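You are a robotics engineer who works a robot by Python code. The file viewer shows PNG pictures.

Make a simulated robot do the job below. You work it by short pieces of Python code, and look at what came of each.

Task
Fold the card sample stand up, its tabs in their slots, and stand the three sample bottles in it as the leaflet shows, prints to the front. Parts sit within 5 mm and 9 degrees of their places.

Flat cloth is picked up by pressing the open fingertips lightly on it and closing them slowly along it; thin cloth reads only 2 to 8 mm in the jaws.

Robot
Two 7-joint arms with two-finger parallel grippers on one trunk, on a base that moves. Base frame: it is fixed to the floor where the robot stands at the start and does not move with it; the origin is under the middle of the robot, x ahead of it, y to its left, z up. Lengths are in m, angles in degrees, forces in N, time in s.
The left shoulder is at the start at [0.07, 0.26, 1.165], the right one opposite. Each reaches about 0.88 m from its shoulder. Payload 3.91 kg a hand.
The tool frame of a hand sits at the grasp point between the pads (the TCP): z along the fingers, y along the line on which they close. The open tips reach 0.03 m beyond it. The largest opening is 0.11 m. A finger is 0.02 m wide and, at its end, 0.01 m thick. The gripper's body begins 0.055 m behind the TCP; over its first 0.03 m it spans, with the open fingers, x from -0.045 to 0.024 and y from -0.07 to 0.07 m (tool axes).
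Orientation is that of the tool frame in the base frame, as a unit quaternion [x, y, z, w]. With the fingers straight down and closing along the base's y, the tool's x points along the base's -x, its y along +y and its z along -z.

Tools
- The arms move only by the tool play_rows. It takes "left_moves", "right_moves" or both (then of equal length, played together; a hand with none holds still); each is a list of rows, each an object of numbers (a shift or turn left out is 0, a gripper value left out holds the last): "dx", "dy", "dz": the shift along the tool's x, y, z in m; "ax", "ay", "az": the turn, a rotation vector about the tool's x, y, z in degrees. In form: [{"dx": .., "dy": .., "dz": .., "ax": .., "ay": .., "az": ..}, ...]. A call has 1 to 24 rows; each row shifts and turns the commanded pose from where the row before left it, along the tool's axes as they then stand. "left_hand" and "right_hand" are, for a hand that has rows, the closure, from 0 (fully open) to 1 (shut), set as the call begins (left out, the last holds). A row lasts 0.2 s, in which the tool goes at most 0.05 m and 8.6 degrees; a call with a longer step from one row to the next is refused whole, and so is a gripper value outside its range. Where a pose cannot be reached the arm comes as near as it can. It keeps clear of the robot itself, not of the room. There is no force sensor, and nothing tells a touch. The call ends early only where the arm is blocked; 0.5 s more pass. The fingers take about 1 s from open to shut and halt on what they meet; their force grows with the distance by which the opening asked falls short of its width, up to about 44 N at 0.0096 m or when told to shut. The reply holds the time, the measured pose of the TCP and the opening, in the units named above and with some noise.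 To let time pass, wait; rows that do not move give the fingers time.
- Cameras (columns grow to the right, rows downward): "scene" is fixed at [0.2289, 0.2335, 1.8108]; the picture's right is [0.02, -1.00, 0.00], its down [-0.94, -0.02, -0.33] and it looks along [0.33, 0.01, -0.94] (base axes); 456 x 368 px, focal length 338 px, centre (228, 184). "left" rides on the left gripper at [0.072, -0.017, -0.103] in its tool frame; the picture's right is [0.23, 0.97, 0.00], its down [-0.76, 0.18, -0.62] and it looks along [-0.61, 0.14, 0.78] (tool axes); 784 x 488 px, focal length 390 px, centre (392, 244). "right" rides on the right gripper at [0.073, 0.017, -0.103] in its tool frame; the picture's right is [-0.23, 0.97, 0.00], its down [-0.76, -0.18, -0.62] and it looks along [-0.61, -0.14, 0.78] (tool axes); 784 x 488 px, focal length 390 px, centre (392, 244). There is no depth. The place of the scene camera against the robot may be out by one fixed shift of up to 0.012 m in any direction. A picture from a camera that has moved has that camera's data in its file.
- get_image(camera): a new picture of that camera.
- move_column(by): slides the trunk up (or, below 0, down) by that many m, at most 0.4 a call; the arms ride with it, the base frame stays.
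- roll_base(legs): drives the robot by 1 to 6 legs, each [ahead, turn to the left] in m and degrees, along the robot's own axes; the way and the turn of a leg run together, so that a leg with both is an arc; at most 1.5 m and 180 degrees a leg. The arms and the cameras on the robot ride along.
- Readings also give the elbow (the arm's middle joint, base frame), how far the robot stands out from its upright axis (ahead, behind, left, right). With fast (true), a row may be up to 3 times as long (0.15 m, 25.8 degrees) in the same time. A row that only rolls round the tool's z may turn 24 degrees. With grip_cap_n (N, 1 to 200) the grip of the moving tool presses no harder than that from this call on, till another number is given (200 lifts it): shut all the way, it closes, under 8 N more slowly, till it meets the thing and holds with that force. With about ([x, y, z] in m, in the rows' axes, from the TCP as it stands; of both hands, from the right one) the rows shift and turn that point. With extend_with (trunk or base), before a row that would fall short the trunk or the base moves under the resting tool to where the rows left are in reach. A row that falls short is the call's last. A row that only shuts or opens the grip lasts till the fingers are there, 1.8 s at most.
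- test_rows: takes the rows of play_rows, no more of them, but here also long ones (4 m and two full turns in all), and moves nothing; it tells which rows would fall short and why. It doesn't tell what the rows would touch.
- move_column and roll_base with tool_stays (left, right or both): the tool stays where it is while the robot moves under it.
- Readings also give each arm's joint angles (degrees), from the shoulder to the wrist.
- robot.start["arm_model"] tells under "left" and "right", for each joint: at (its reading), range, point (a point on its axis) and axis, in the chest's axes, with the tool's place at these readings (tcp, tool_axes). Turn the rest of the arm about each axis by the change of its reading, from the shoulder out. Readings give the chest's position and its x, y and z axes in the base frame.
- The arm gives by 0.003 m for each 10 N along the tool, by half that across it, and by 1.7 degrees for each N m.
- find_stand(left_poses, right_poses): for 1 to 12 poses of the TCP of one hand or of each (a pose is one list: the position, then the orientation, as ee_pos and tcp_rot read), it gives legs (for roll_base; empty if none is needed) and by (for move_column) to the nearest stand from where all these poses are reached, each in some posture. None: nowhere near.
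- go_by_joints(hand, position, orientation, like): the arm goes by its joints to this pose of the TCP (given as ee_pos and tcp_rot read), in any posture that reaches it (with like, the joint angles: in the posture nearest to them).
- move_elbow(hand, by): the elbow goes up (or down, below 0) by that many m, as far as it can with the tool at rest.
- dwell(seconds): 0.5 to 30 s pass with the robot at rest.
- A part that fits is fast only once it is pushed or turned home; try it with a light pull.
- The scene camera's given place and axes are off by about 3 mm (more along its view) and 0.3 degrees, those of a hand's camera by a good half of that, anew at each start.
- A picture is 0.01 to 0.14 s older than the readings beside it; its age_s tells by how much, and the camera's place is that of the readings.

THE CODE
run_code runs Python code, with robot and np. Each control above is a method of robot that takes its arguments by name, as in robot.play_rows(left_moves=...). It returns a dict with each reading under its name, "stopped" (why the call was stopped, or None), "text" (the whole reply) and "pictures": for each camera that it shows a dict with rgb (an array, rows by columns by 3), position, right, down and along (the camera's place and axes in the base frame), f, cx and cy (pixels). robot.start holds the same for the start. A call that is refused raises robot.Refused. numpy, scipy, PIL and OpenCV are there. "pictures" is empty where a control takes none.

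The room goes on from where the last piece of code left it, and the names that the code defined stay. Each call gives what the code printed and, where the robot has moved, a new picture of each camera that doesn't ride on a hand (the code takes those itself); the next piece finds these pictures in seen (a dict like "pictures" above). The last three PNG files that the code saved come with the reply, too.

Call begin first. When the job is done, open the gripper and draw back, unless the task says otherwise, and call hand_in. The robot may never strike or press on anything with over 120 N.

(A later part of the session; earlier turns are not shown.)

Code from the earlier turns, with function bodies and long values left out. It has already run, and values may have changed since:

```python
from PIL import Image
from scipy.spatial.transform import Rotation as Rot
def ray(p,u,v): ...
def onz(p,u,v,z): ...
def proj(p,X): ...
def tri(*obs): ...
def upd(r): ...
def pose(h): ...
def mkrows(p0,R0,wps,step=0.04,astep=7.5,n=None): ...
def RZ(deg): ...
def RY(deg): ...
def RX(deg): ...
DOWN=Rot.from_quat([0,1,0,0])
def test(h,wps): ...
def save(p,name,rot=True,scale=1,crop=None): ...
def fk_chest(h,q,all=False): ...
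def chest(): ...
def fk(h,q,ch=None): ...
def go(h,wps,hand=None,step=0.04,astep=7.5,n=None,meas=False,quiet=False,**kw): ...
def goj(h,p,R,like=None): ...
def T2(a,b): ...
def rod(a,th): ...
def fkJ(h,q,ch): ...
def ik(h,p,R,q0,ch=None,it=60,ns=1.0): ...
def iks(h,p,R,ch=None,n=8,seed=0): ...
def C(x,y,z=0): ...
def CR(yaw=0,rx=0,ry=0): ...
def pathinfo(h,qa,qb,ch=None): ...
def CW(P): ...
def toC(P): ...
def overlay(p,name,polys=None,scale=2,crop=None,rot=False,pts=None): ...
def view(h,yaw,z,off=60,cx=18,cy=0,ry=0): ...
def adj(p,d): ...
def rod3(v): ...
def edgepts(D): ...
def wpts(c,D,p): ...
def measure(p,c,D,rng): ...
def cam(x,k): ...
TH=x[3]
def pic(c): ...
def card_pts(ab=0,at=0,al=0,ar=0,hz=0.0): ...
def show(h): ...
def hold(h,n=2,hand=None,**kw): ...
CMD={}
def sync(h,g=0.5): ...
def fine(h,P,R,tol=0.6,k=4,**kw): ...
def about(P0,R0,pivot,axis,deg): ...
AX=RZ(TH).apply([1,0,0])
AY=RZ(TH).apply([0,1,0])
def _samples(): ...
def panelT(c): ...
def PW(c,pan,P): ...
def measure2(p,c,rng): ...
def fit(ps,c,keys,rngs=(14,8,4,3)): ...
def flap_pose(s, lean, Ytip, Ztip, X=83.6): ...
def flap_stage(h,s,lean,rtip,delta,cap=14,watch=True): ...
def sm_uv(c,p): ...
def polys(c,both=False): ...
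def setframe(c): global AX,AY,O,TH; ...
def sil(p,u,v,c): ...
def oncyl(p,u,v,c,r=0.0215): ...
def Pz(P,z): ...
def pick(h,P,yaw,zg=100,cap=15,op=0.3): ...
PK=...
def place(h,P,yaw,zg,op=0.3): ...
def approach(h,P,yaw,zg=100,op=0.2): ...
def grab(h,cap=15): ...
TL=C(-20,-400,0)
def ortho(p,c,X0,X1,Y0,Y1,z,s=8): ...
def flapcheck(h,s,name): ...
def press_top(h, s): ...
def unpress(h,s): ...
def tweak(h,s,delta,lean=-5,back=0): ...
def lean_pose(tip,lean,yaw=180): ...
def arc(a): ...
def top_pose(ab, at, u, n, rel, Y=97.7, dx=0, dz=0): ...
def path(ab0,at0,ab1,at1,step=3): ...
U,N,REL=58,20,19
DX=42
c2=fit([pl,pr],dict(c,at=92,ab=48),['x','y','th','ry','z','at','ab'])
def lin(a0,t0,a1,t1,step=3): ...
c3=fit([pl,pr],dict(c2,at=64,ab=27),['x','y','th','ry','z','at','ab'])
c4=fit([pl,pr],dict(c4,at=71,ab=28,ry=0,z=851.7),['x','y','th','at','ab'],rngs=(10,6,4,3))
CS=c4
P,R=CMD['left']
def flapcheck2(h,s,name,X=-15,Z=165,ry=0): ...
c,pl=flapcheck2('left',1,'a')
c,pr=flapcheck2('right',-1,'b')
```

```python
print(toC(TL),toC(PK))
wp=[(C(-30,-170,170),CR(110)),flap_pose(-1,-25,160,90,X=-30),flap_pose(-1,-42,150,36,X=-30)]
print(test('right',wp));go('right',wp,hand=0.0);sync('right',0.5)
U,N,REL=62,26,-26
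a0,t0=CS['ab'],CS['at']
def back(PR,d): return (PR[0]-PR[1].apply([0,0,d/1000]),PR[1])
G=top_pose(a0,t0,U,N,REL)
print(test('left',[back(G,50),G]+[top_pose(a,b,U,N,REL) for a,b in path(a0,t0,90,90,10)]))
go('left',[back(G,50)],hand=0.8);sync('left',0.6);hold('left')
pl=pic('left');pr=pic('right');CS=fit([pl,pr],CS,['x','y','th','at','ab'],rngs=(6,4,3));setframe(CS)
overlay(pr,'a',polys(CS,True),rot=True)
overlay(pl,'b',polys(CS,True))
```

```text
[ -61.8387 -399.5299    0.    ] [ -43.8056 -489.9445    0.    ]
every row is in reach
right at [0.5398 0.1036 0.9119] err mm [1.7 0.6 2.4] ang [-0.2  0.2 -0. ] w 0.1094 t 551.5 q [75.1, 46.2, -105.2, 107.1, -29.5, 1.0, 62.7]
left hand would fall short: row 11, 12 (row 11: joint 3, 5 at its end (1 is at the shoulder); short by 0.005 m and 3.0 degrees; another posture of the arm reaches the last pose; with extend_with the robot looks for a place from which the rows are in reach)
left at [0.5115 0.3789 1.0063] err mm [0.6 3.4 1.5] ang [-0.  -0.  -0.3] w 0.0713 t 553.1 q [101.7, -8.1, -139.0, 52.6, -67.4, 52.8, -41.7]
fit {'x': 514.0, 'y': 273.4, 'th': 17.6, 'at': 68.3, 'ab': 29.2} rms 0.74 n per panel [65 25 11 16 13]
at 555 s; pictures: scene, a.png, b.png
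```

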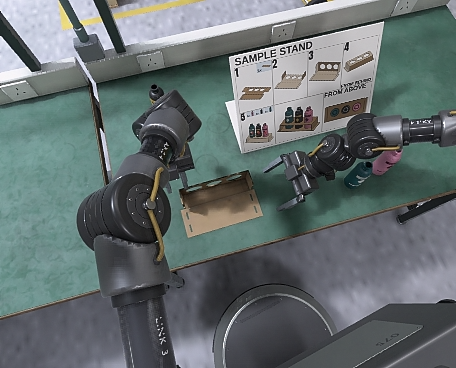

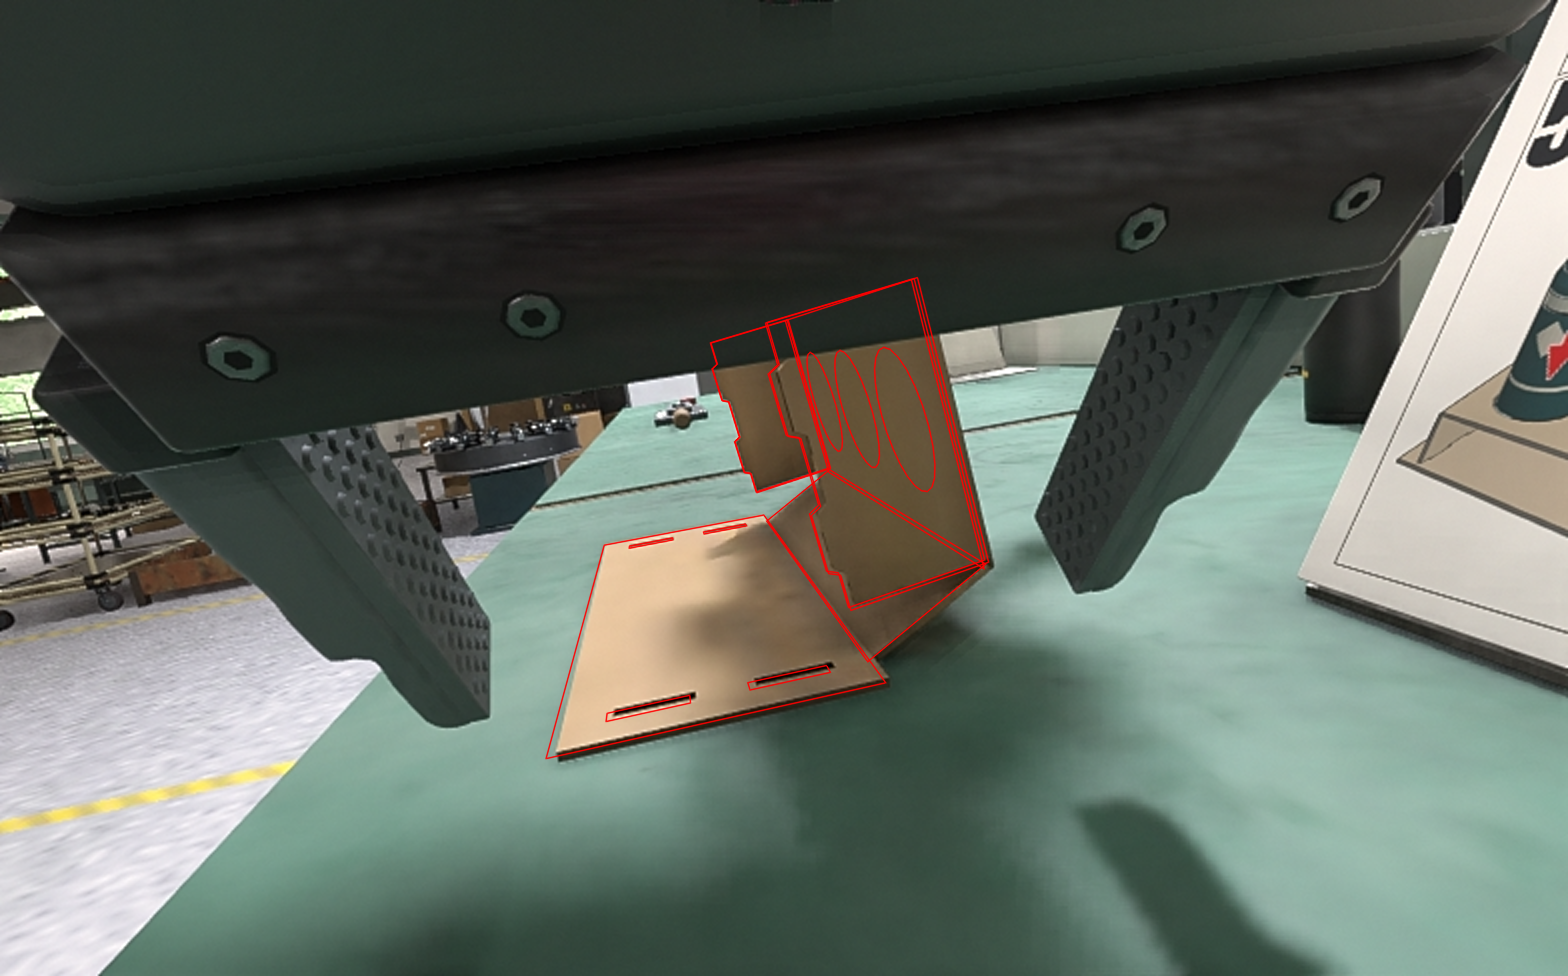

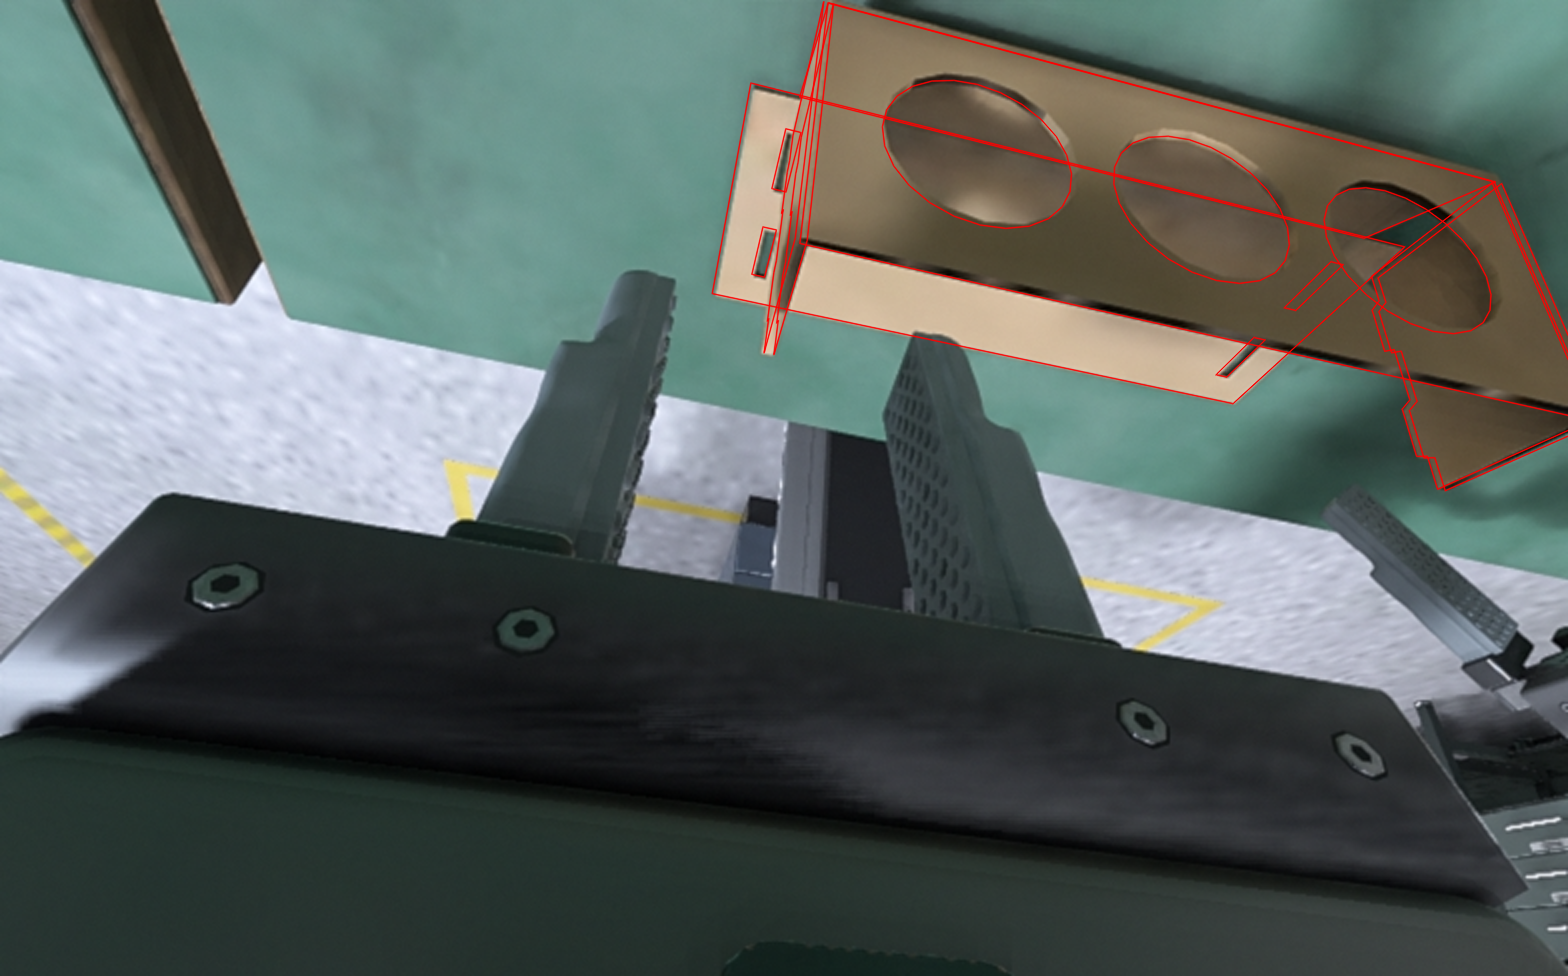

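```python
a0,t0=CS['ab'],CS['at']
for rel in (-29,-32,-35):
  for dx in (0,12):
    G=top_pose(a0,t0,65,27,rel)
    print(rel,dx,test('left',[G]+[top_pose(a,b,65,27,rel,dx=dx) for a,b in path(a0,t0,92,90,5)]))
```

```text
-29 0 left hand would fall short: row 17, 18, 19 (row 17: joint 3, 5 at its end (1 is at the shoulder); short by 0.004 m and 2.0 degrees; another posture of the arm reaches the last pose; with extend_with the robot looks for a place from which the rows are in reach)
-29 12 every row is in reach
-32 0 left hand would fall short: row 18, 19 (row 18: joint 3, 5 at its end (1 is at the shoulder); short by 0.007 m and 4.0 degrees; another posture of the arm reaches the last pose; with extend_with the robot looks for a place from which the rows are in reach)
-32 12 every row is in reach
-35 0 left hand would fall short: row 1, 19 (row 1: joint 3 at its end (1 is at the shoulder); short by 0.022 m and 4.0 degrees; another posture of the arm reaches the last pose; with extend_with the robot looks for a place from which the rows are in reach)
-35 12 left hand would fall short: row 1, 2 (row 1: joint 3 at its end (1 is at the shoulder); short by 0.022 m and 4.0 degrees; another posture of the arm reaches the last pose; with extend_with the robot looks for a place from which the rows are in reach)
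at 555 s; pictures: scene
```

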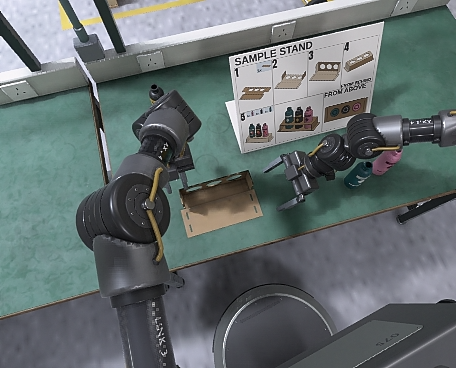

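```python
U,N,REL=64,27,-30
G=top_pose(a0,t0,U,N,REL)
go('left',[back(G,35)],hand=0.8);sync('left',0.5)
go('left',[back(G,8)],step=0.01);sync('left',0.5)
fine('left',*G,tol=0.7)
pl=pic('left');pr=pic('right');c=fit([pl,pr],CS,['x','y','th','at','ab'],rngs=(6,4,3))
overlay(pr,'a',polys(c,True),rot=True,crop=(250,50,600,330),scale=3)
overlay(pl,'b',polys(c,True),crop=(200,0,650,330),scale=2.5)
```

```text
left at [0.5093 0.3728 0.9915] err mm [-0.4 -1.8  0.3] ang [ 0.  -0.1  0.2] w 0.0222 t 556.5 q [98.8, -12.4, -147.1, 46.1, -66.5, 62.4, -44.1]
left at [0.5012 0.3708 0.9671] err mm [ 1.4 -0.6  0.8] ang [-0.1 -0.1  0.1] w 0.0222 t 558.3 q [96.6, -10.7, -143.8, 47.9, -66.3, 57.3, -42.8]
left card mm [ 13.1  97.6 108. ] tip [ 1.5 97.6 80.3] w 0.0222
fit {'x': 514.8, 'y': 274.5, 'th': 17.6, 'at': 66.3, 'ab': 30.5} rms 0.72 n per panel [46 17 18 16  6]
at 562 s; pictures: scene, a.png, b.png
```

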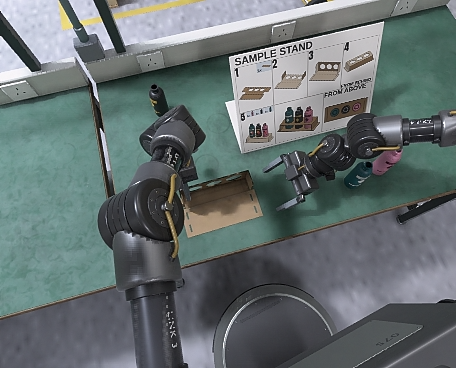

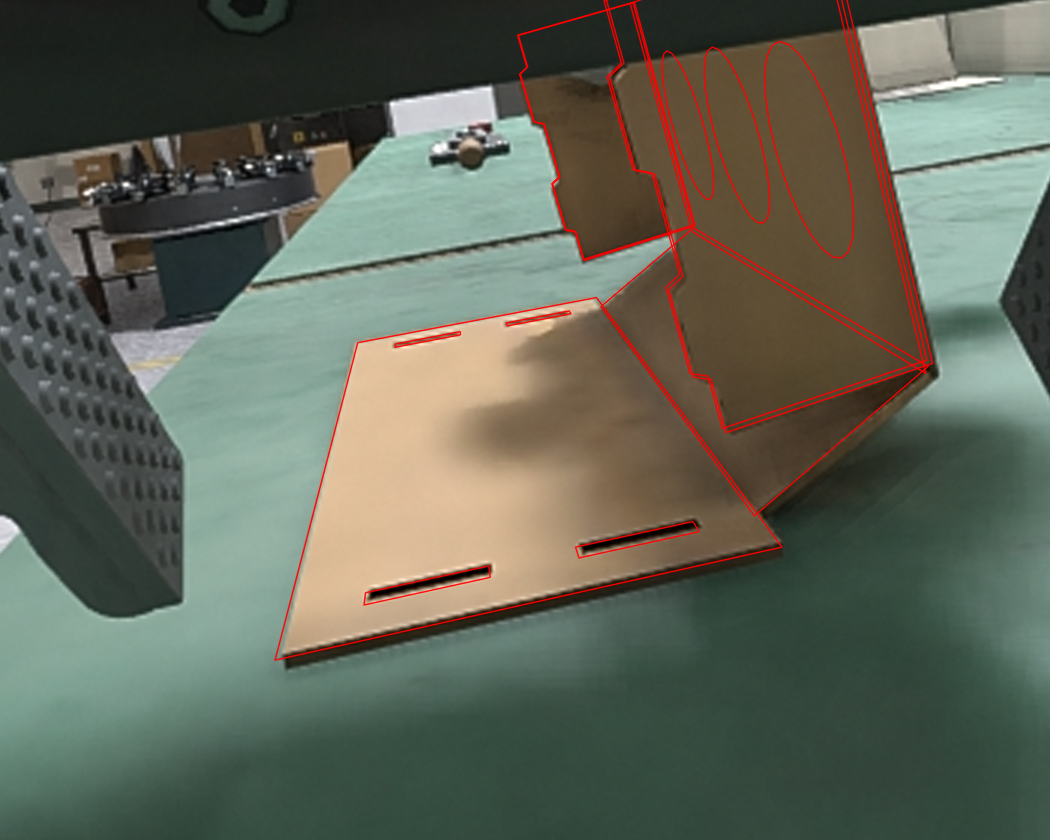

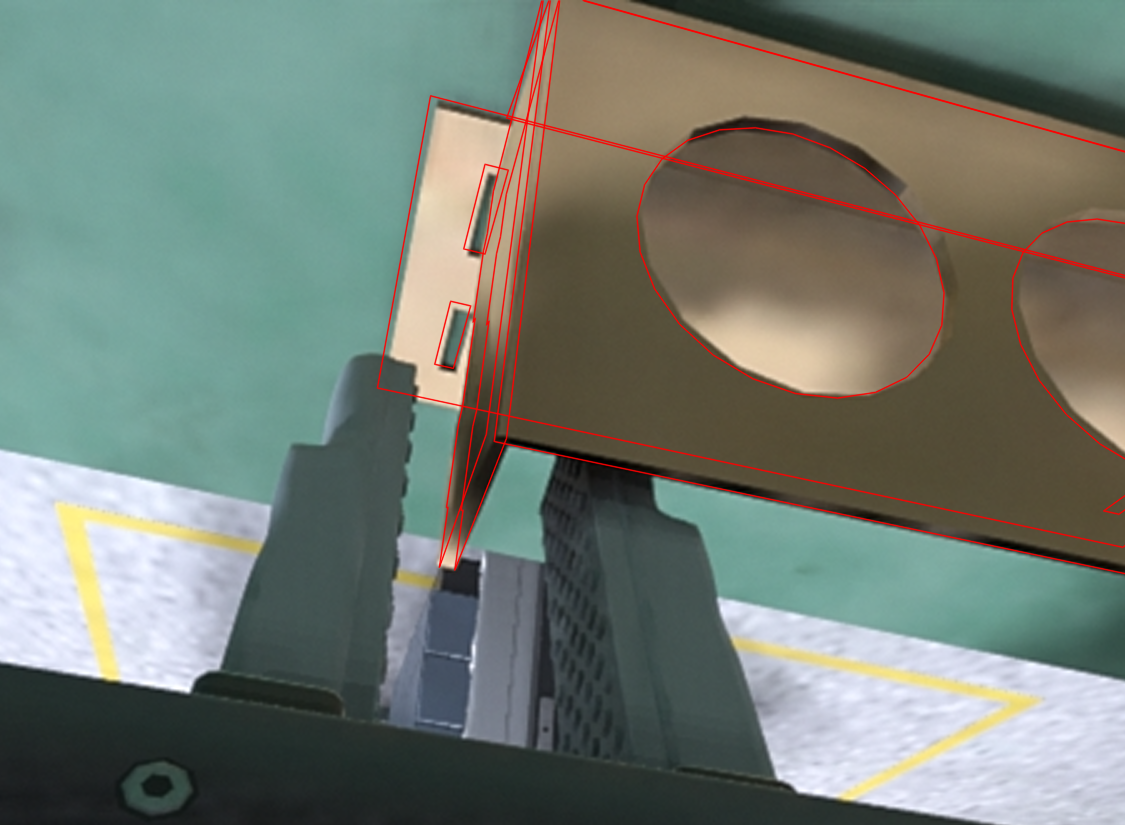

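```python
hold('left',7,hand=1.0,grip_cap_n=25);show('left')
DX=14
pp=path(a0,t0,55,89)
go('left',[top_pose(a,b,U,N,REL,dx=DX*(i+1)/len(pp),dz=-0.5) for i,(a,b) in enumerate(pp)]);hold('left')
print(test('left',[top_pose(a,89,U,N,REL,dx=DX,dz=-0.5) for a in range(60,96,5)]))
go('left',[top_pose(a,89,U,N,REL,dx=DX,dz=-0.5) for a in np.arange(57.5,76,2.5)]);hold('left')
c=dict(CS);c['x']+=DX*AX[0];c['y']+=DX*AX[1]
pl=pic('left');pr=pic('right');c=fit([pl,pr],dict(c,at=91,ab=73),['x','y','z','ry','th','at','ab'])
overlay(pr,'a',polys(c,True),rot=True,crop=(200,50,550,330),scale=3)
save(pr,'c',crop=(220,80,520,280),scale=4)
overlay(pl,'b',polys(c,True))
```

```text
left card mm [ 13.   97.4 108.1] tip [ 1.5 97.4 80.4] w 0.0019
left at [0.4433 0.3524 0.9298] err mm [-1.5 -1.5  1.9] ang [0.1 0.3 0.2] w 0.0019 t 567.5 q [93.1, 14.2, -121.5, 110.0, -56.8, -30.9, -7.5]
every row is in reach
left at [0.4225 0.3463 0.9066] err mm [-0.1 -0.6  2.4] ang [-0.2  0.5  0.1] w 0.0019 t 570.1 q [83.6, 14.2, -124.6, 117.5, -59.2, -65.1, -0.6]
fit {'x': 527.5, 'y': 276.1, 'z': 853.3, 'ry': 0.5, 'th': 17.7, 'at': 88.0, 'ab': 71.5} rms 0.5 n per panel [60 32  7  7  4]
at 571 s; pictures: scene, a.png, c.png, b.png
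```

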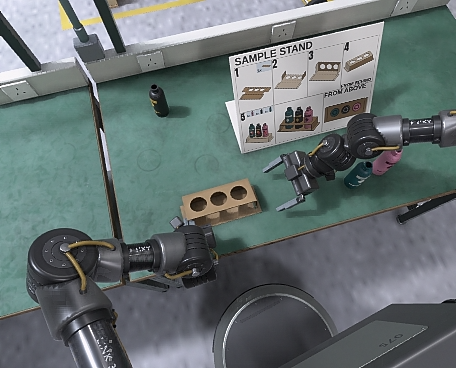

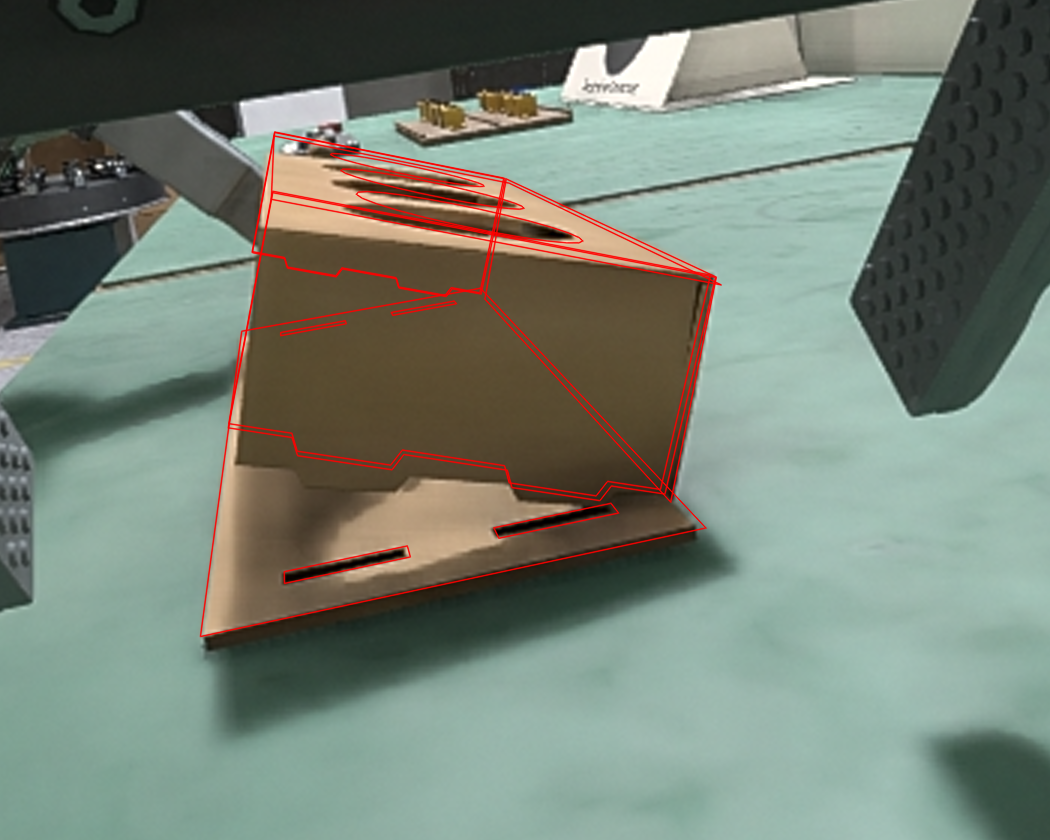

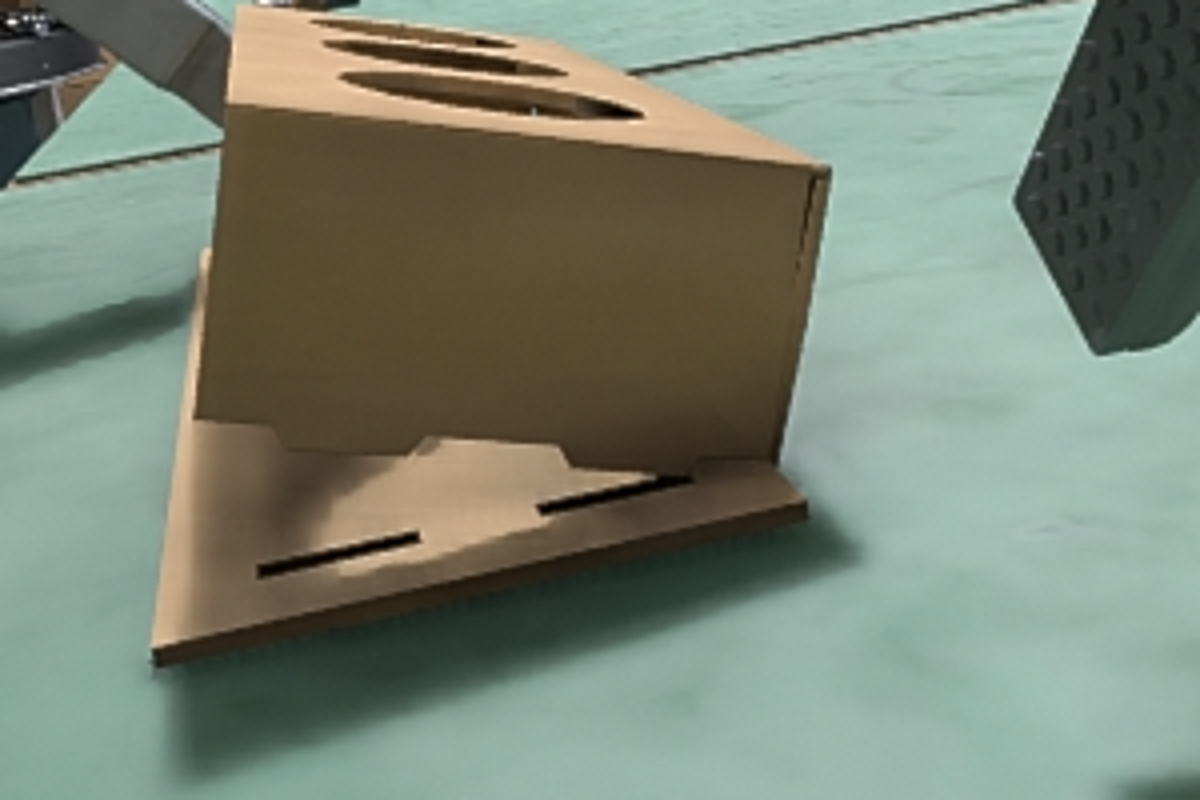

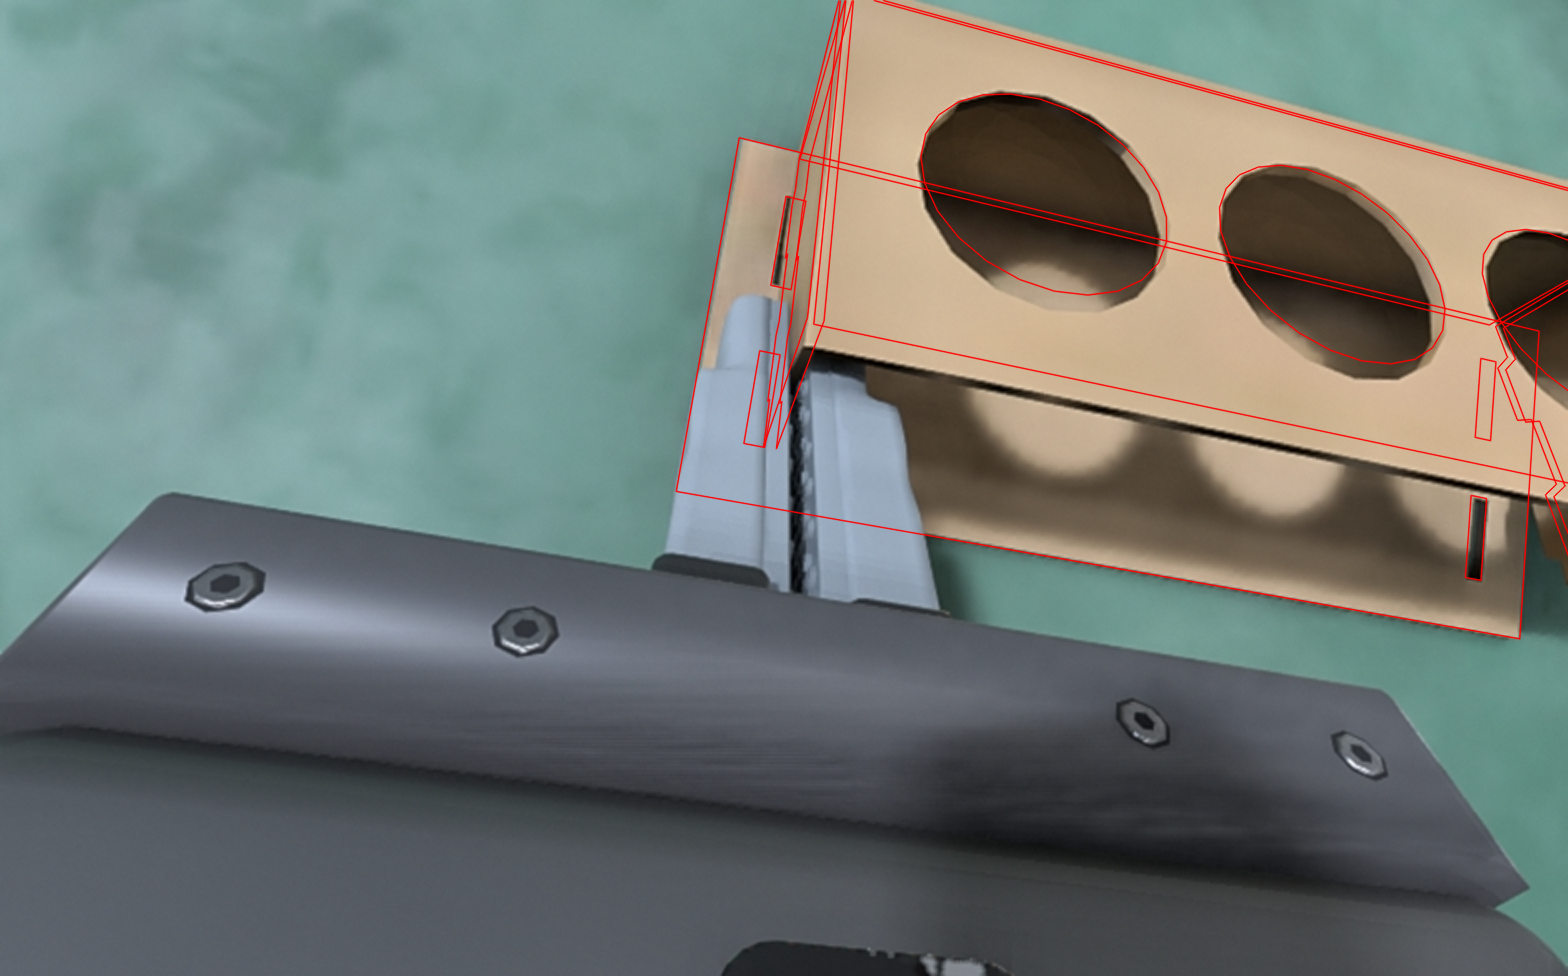

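```python
ims=[]
for a1,dz_ in ((79,-1.5),(83,-2),(87,-2)):
    go('left',[top_pose(a,89,U,N,REL,dx=DX,dz=dz_) for a in (a1-2.6,a1-1.3,a1)]);hold('left')
    pl=pic('left');pr=pic('right')
    A=Image.fromarray(pr['rgb']).crop((260,60,500,200)).rotate(180).resize((960,560),Image.BICUBIC)
    B=Image.fromarray(pl['rgb']).crop((320,50,480,190)).resize((640,560),Image.BICUBIC)
    ims.append(np.hstack([np.array(A),np.array(B)]))
Image.fromarray(np.vstack(ims)).save('a.png')
```

```text
left at [0.4192 0.3456 0.8989] err mm [ 0.  -0.2  1.3] ang [-0.1 -0.  -0.1] w 0.0019 t 571.5 q [81.8, 13.7, -127.2, 117.4, -55.7, -72.2, -1.8]
left at [0.4152 0.3442 0.8939] err mm [-0.9 -0.7  2.7] ang [-0.  -0.1  0. ] w 0.0019 t 573.0 q [80.5, 12.3, -130.6, 116.9, -53.1, -78.7, -1.2]
left at [0.413  0.343  0.8883] err mm [-0.5 -1.   3.2] ang [-0.1 -0.3  0.1] w 0.0019 t 574.4 q [79.6, 10.0, -134.7, 116.0, -50.6, -84.5, 0.7]
at 575 s; pictures: scene, a.png
```

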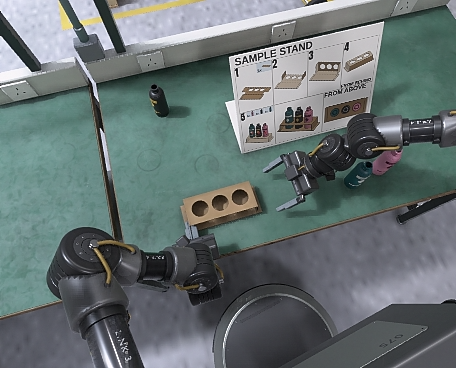

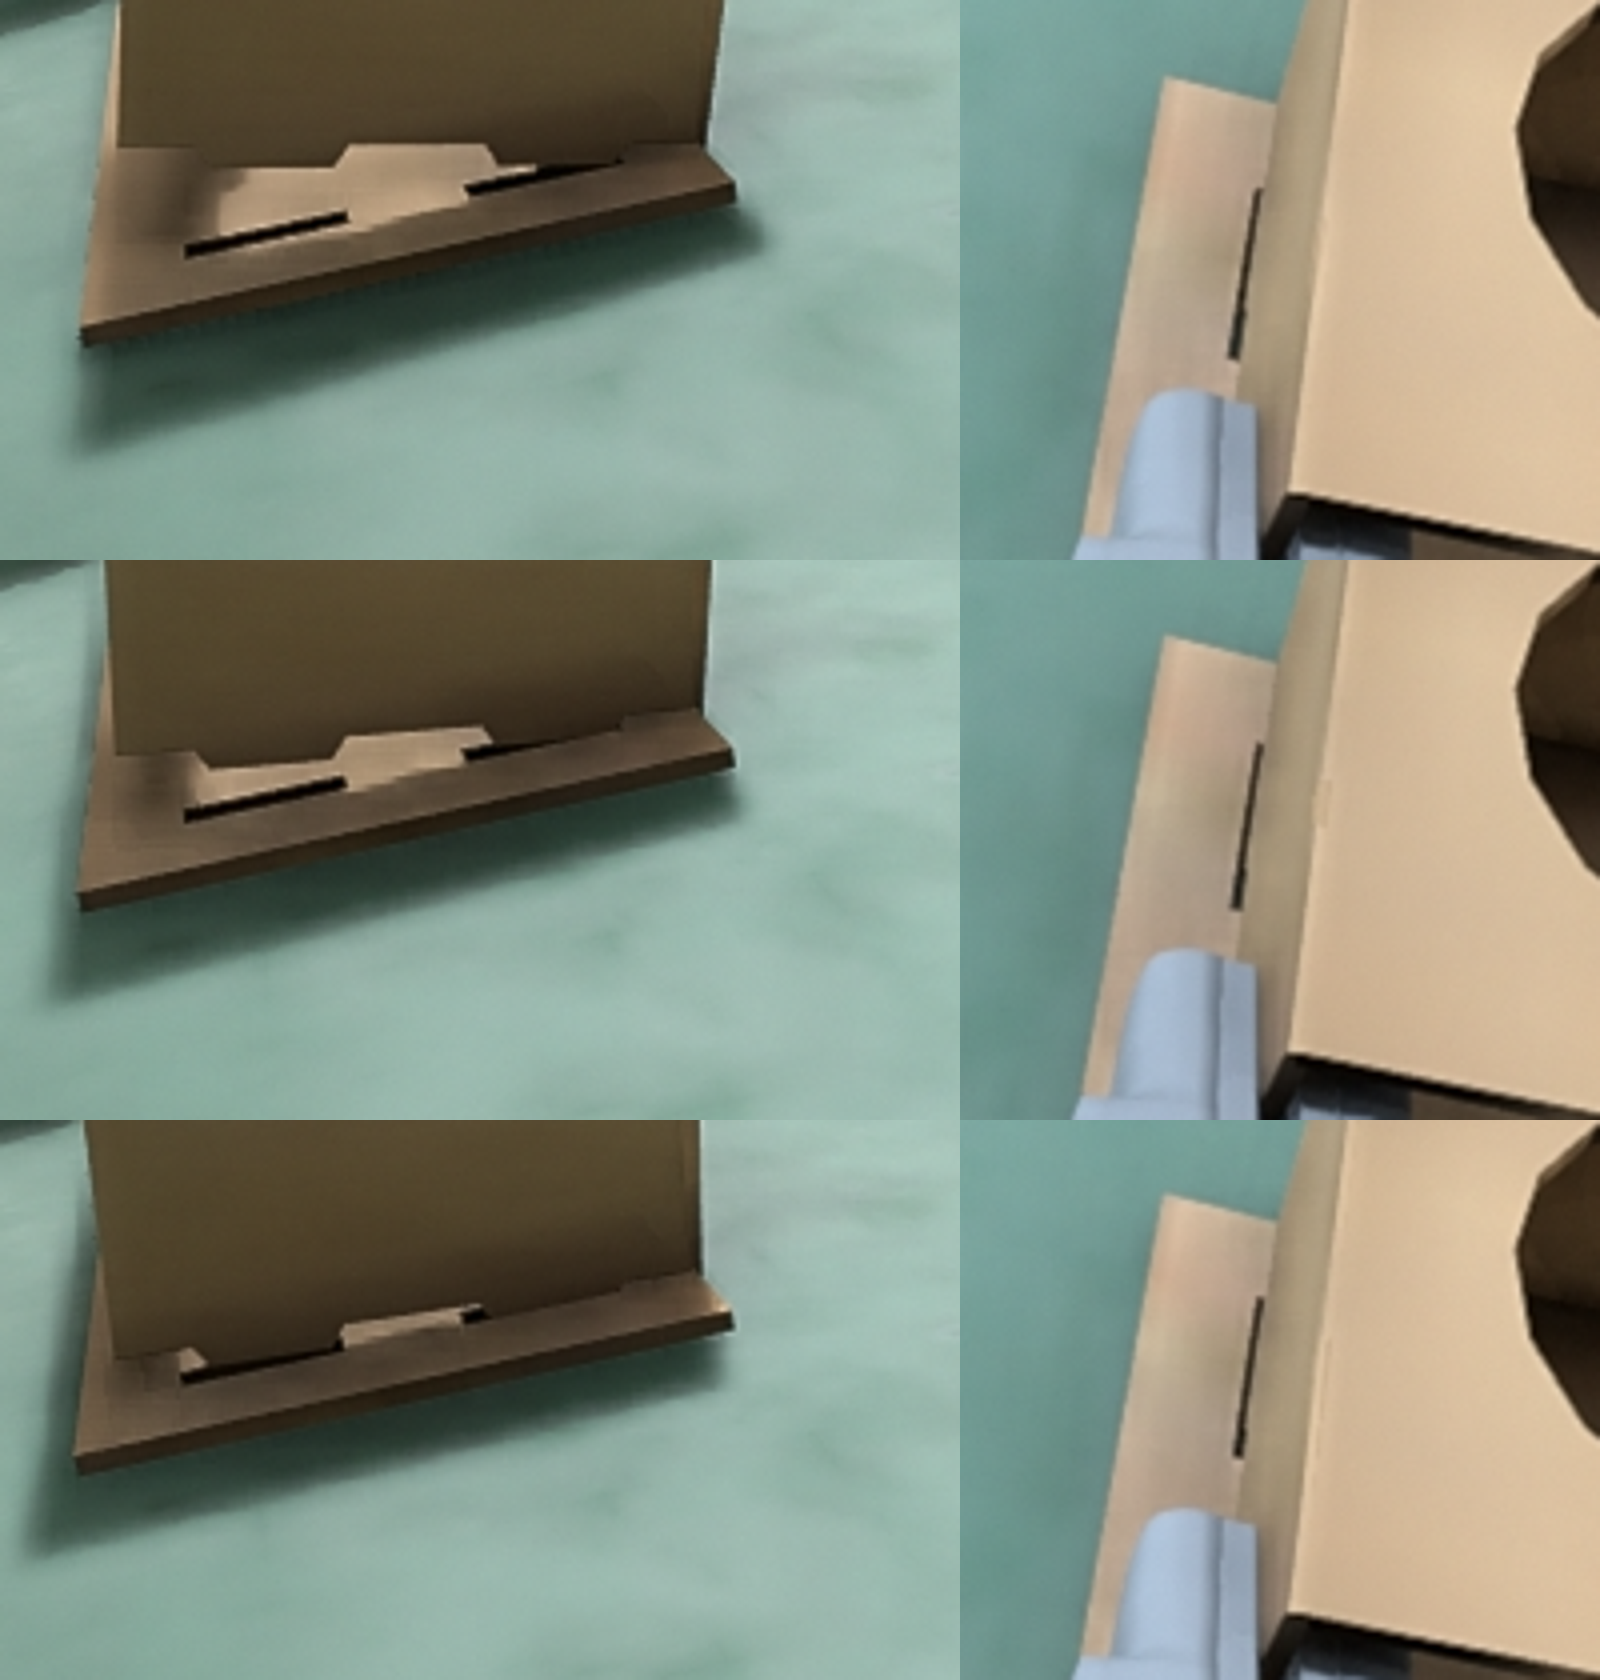

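```python
ims=[]
def two(pl,pr):
    A=Image.fromarray(pr['rgb']).crop((260,60,500,200)).rotate(180).resize((960,560),Image.BICUBIC)
    B=Image.fromarray(pl['rgb']).crop((320,50,480,190)).resize((640,560),Image.BICUBIC)
    return np.hstack([np.array(A),np.array(B)])
for aa,dz_ in (((88,89.5),-2),((90.3,91.3),-2),((91.5,),-3.5)):
    go('left',[top_pose(a,89,U,N,REL,dx=DX,dz=dz_) for a in aa]);hold('left')
    pl=pic('left');pr=pic('right');ims.append(two(pl,pr))
Image.fromarray(np.vstack(ims)).save('a.png')
```

```text
left at [0.4116 0.3427 0.8835] err mm [-0.5 -0.9  2.2] ang [-0. -0.  0.] w 0.0019 t 575.6 q [78.9, 8.8, -136.7, 115.1, -49.9, -87.6, 2.0]
left at [0.4095 0.3419 0.8811] err mm [-1.6 -1.4  2.7] ang [-0.  -0.4 -0.1] w 0.0019 t 577.0 q [78.0, 8.0, -138.0, 114.3, -49.4, -90.1, 2.8]
left at [0.4094 0.3419 0.8811] err mm [-1.6 -1.3  4.5] ang [-0.  -0.3  0.1] w 0.0019 t 577.9 q [78.1, 7.7, -138.3, 114.1, -49.4, -90.1, 3.2]
at 578 s; pictures: scene, a.png
```

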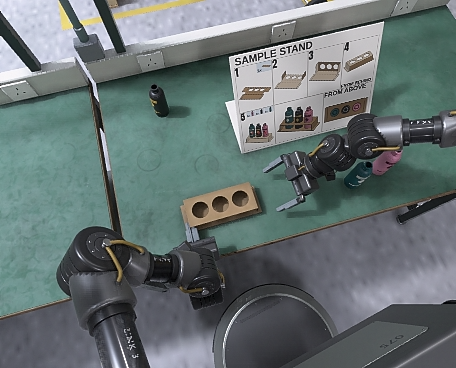

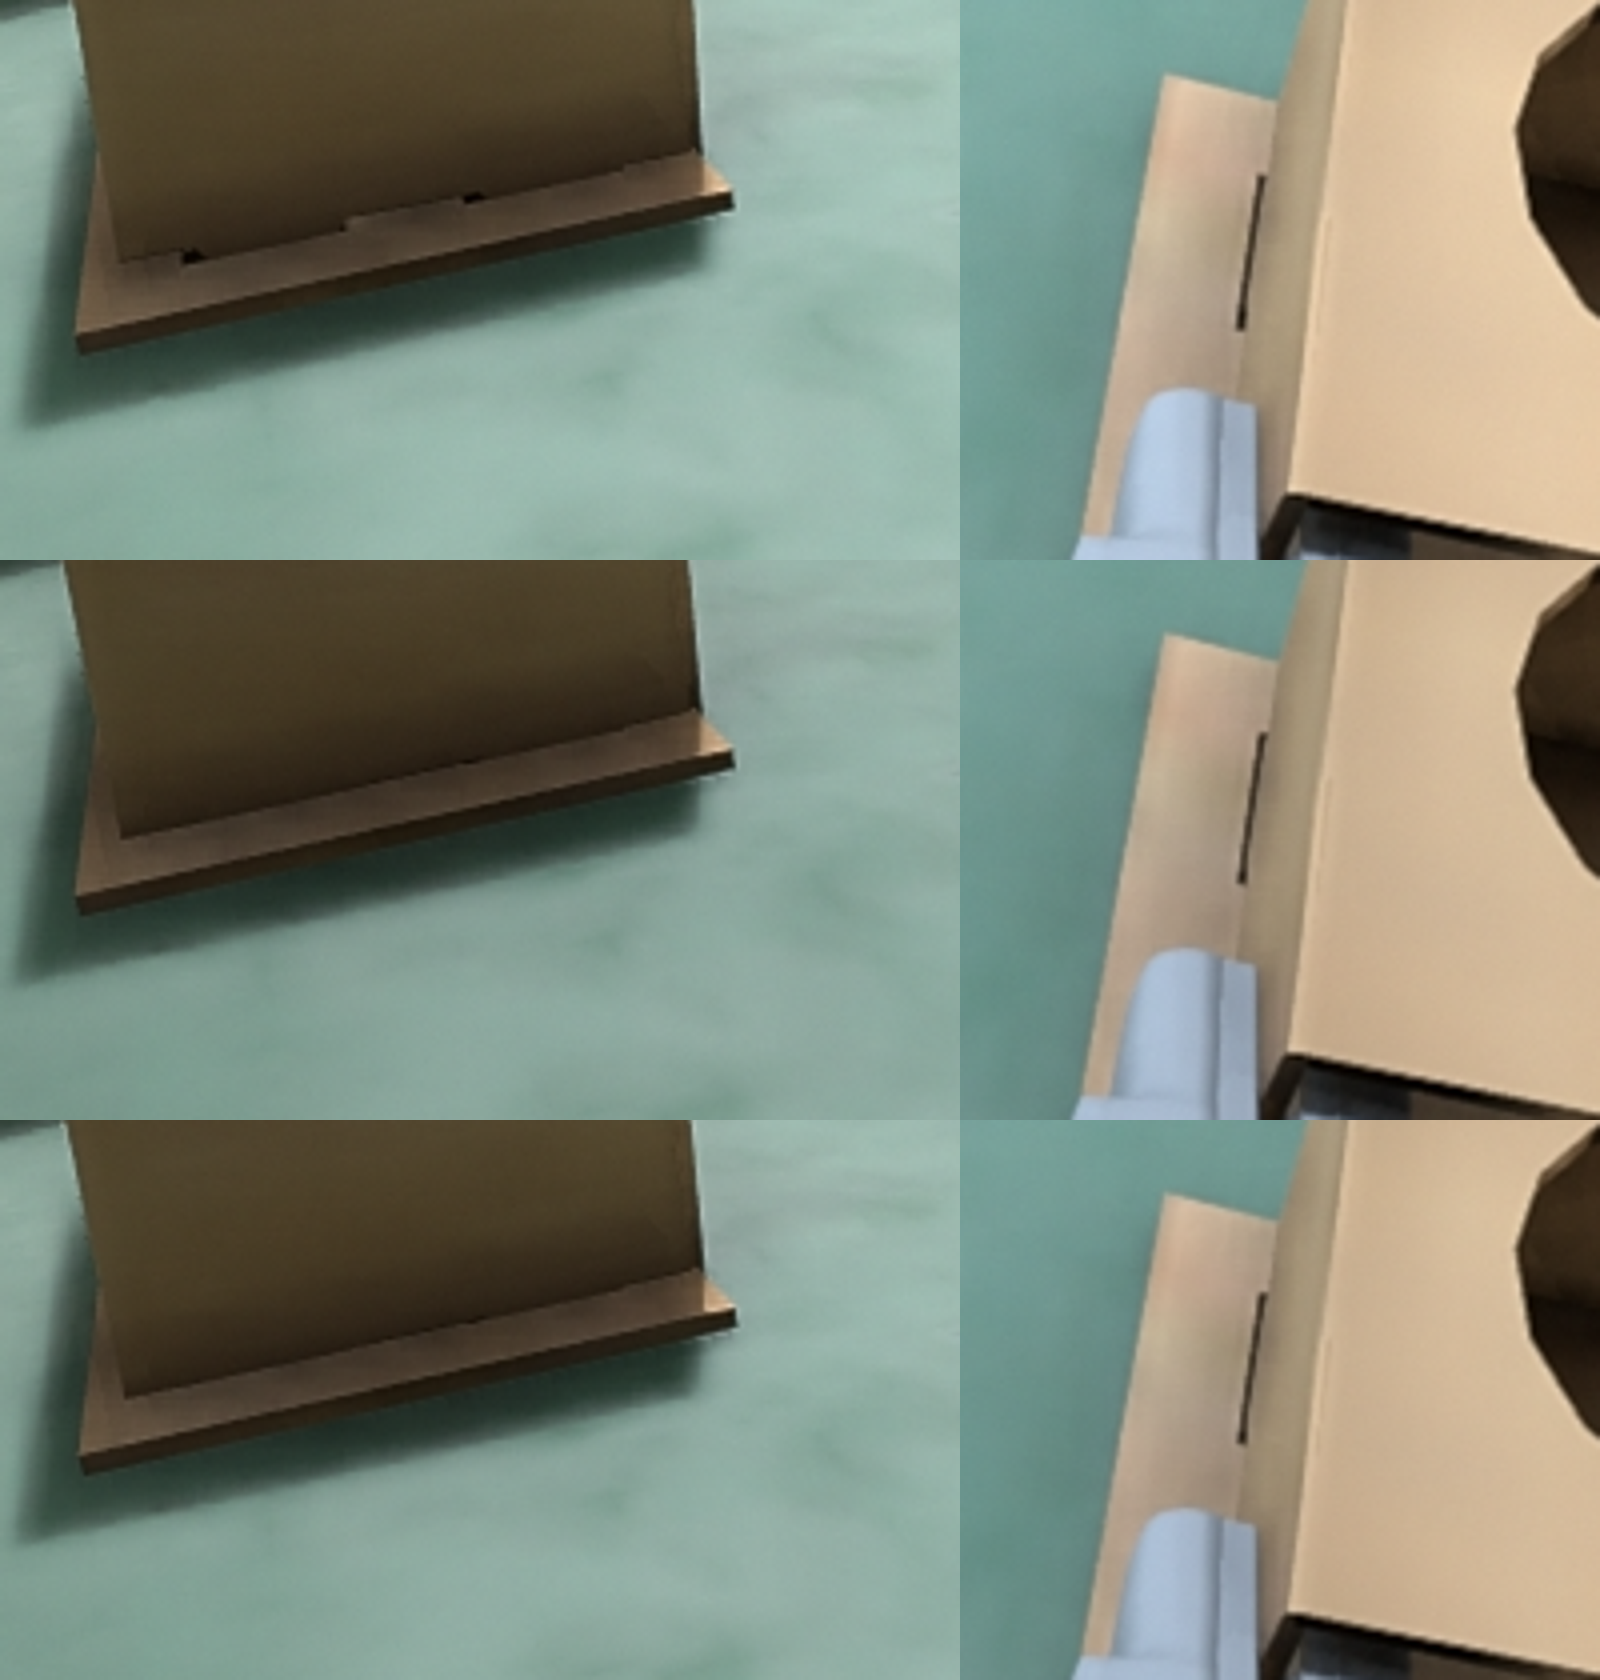

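```python
upd(robot.dwell(seconds=4))
ims=[]
for aa,dz_ in (((91.3,90),-1),((88,86,84),0.5)):
    go('left',[top_pose(a,89,U,N,REL,dx=DX,dz=dz_) for a in aa]);hold('left')
    pl=pic('left');pr=pic('right');ims.append(two(pl,pr))
Image.fromarray(np.vstack(ims)).save('a.png')
```

```text
left at [0.4108 0.3423 0.883 ] err mm [-1.  -1.2  1.5] ang [-0.1 -0.2 -0. ] w 0.0019 t 583.0 q [78.6, 8.7, -136.9, 115.0, -49.7, -88.3, 2.0]
left at [0.4151 0.3444 0.8932] err mm [-0.3 -0.2  1. ] ang [0.  0.2 0. ] w 0.0019 t 584.7 q [79.5, 13.3, -129.3, 117.0, -52.5, -79.7, -3.6]
at 585 s; pictures: scene, a.png
```

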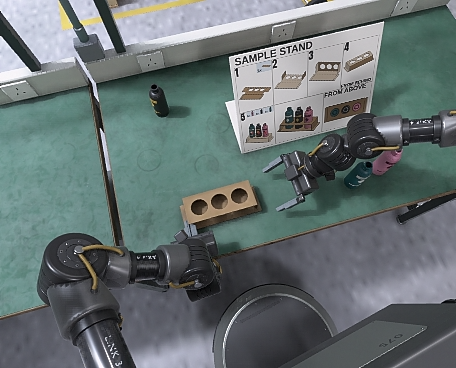

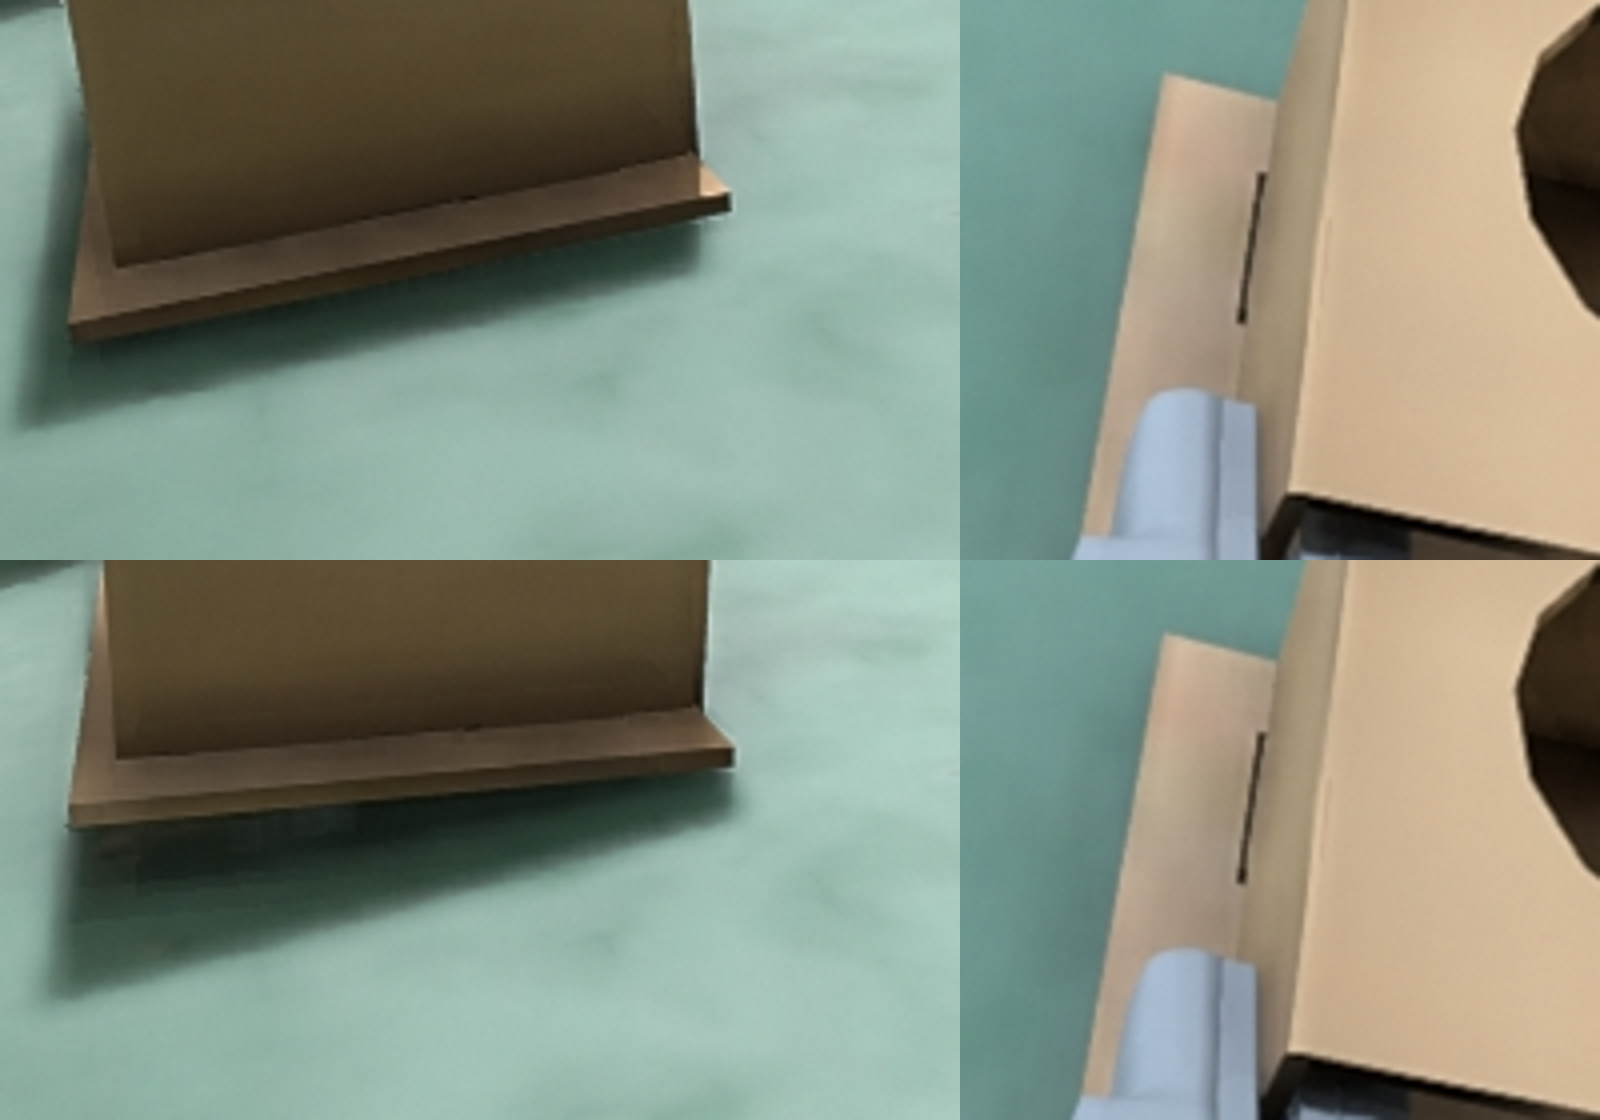

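```python
print(test('left',[top_pose(a,89,U,N,REL,dx=DX-6,dz=-0.5) for a in (86,88,90,91)]))
go('left',[top_pose(a,89,U,N,REL,dx=DX,dz=-1.2) for a in (86,88,90,91)]);hold('left')
hold('left',5,hand=0.82);upd(robot.dwell(seconds=1))
pl=pic('left');pr=pic('right');ims=[two(pl,pr)]
G=CMD['left']
wp=[back(G,14),(back(G,24)[0]+AY*0.0,G[1])]
print(test('left',wp));print(test('left',[back(G,14),(back(G,14)[0]+[0,0,0.0],G[1])]))
Image.fromarray(np.vstack(ims)).save('a.png');save(pl,'b',rot=False,scale=2)
```

```text
every row is in reach
left at [0.4104 0.3417 0.8823] err mm [-0.9 -1.6  2.6] ang [ 0.1 -0.1  0.1] w 0.0019 t 586.4 q [78.2, 8.3, -137.7, 114.6, -48.7, -89.8, 1.6]
every row is in reach
every row is in reach
at 589 s; pictures: scene, a.png, b.png
```

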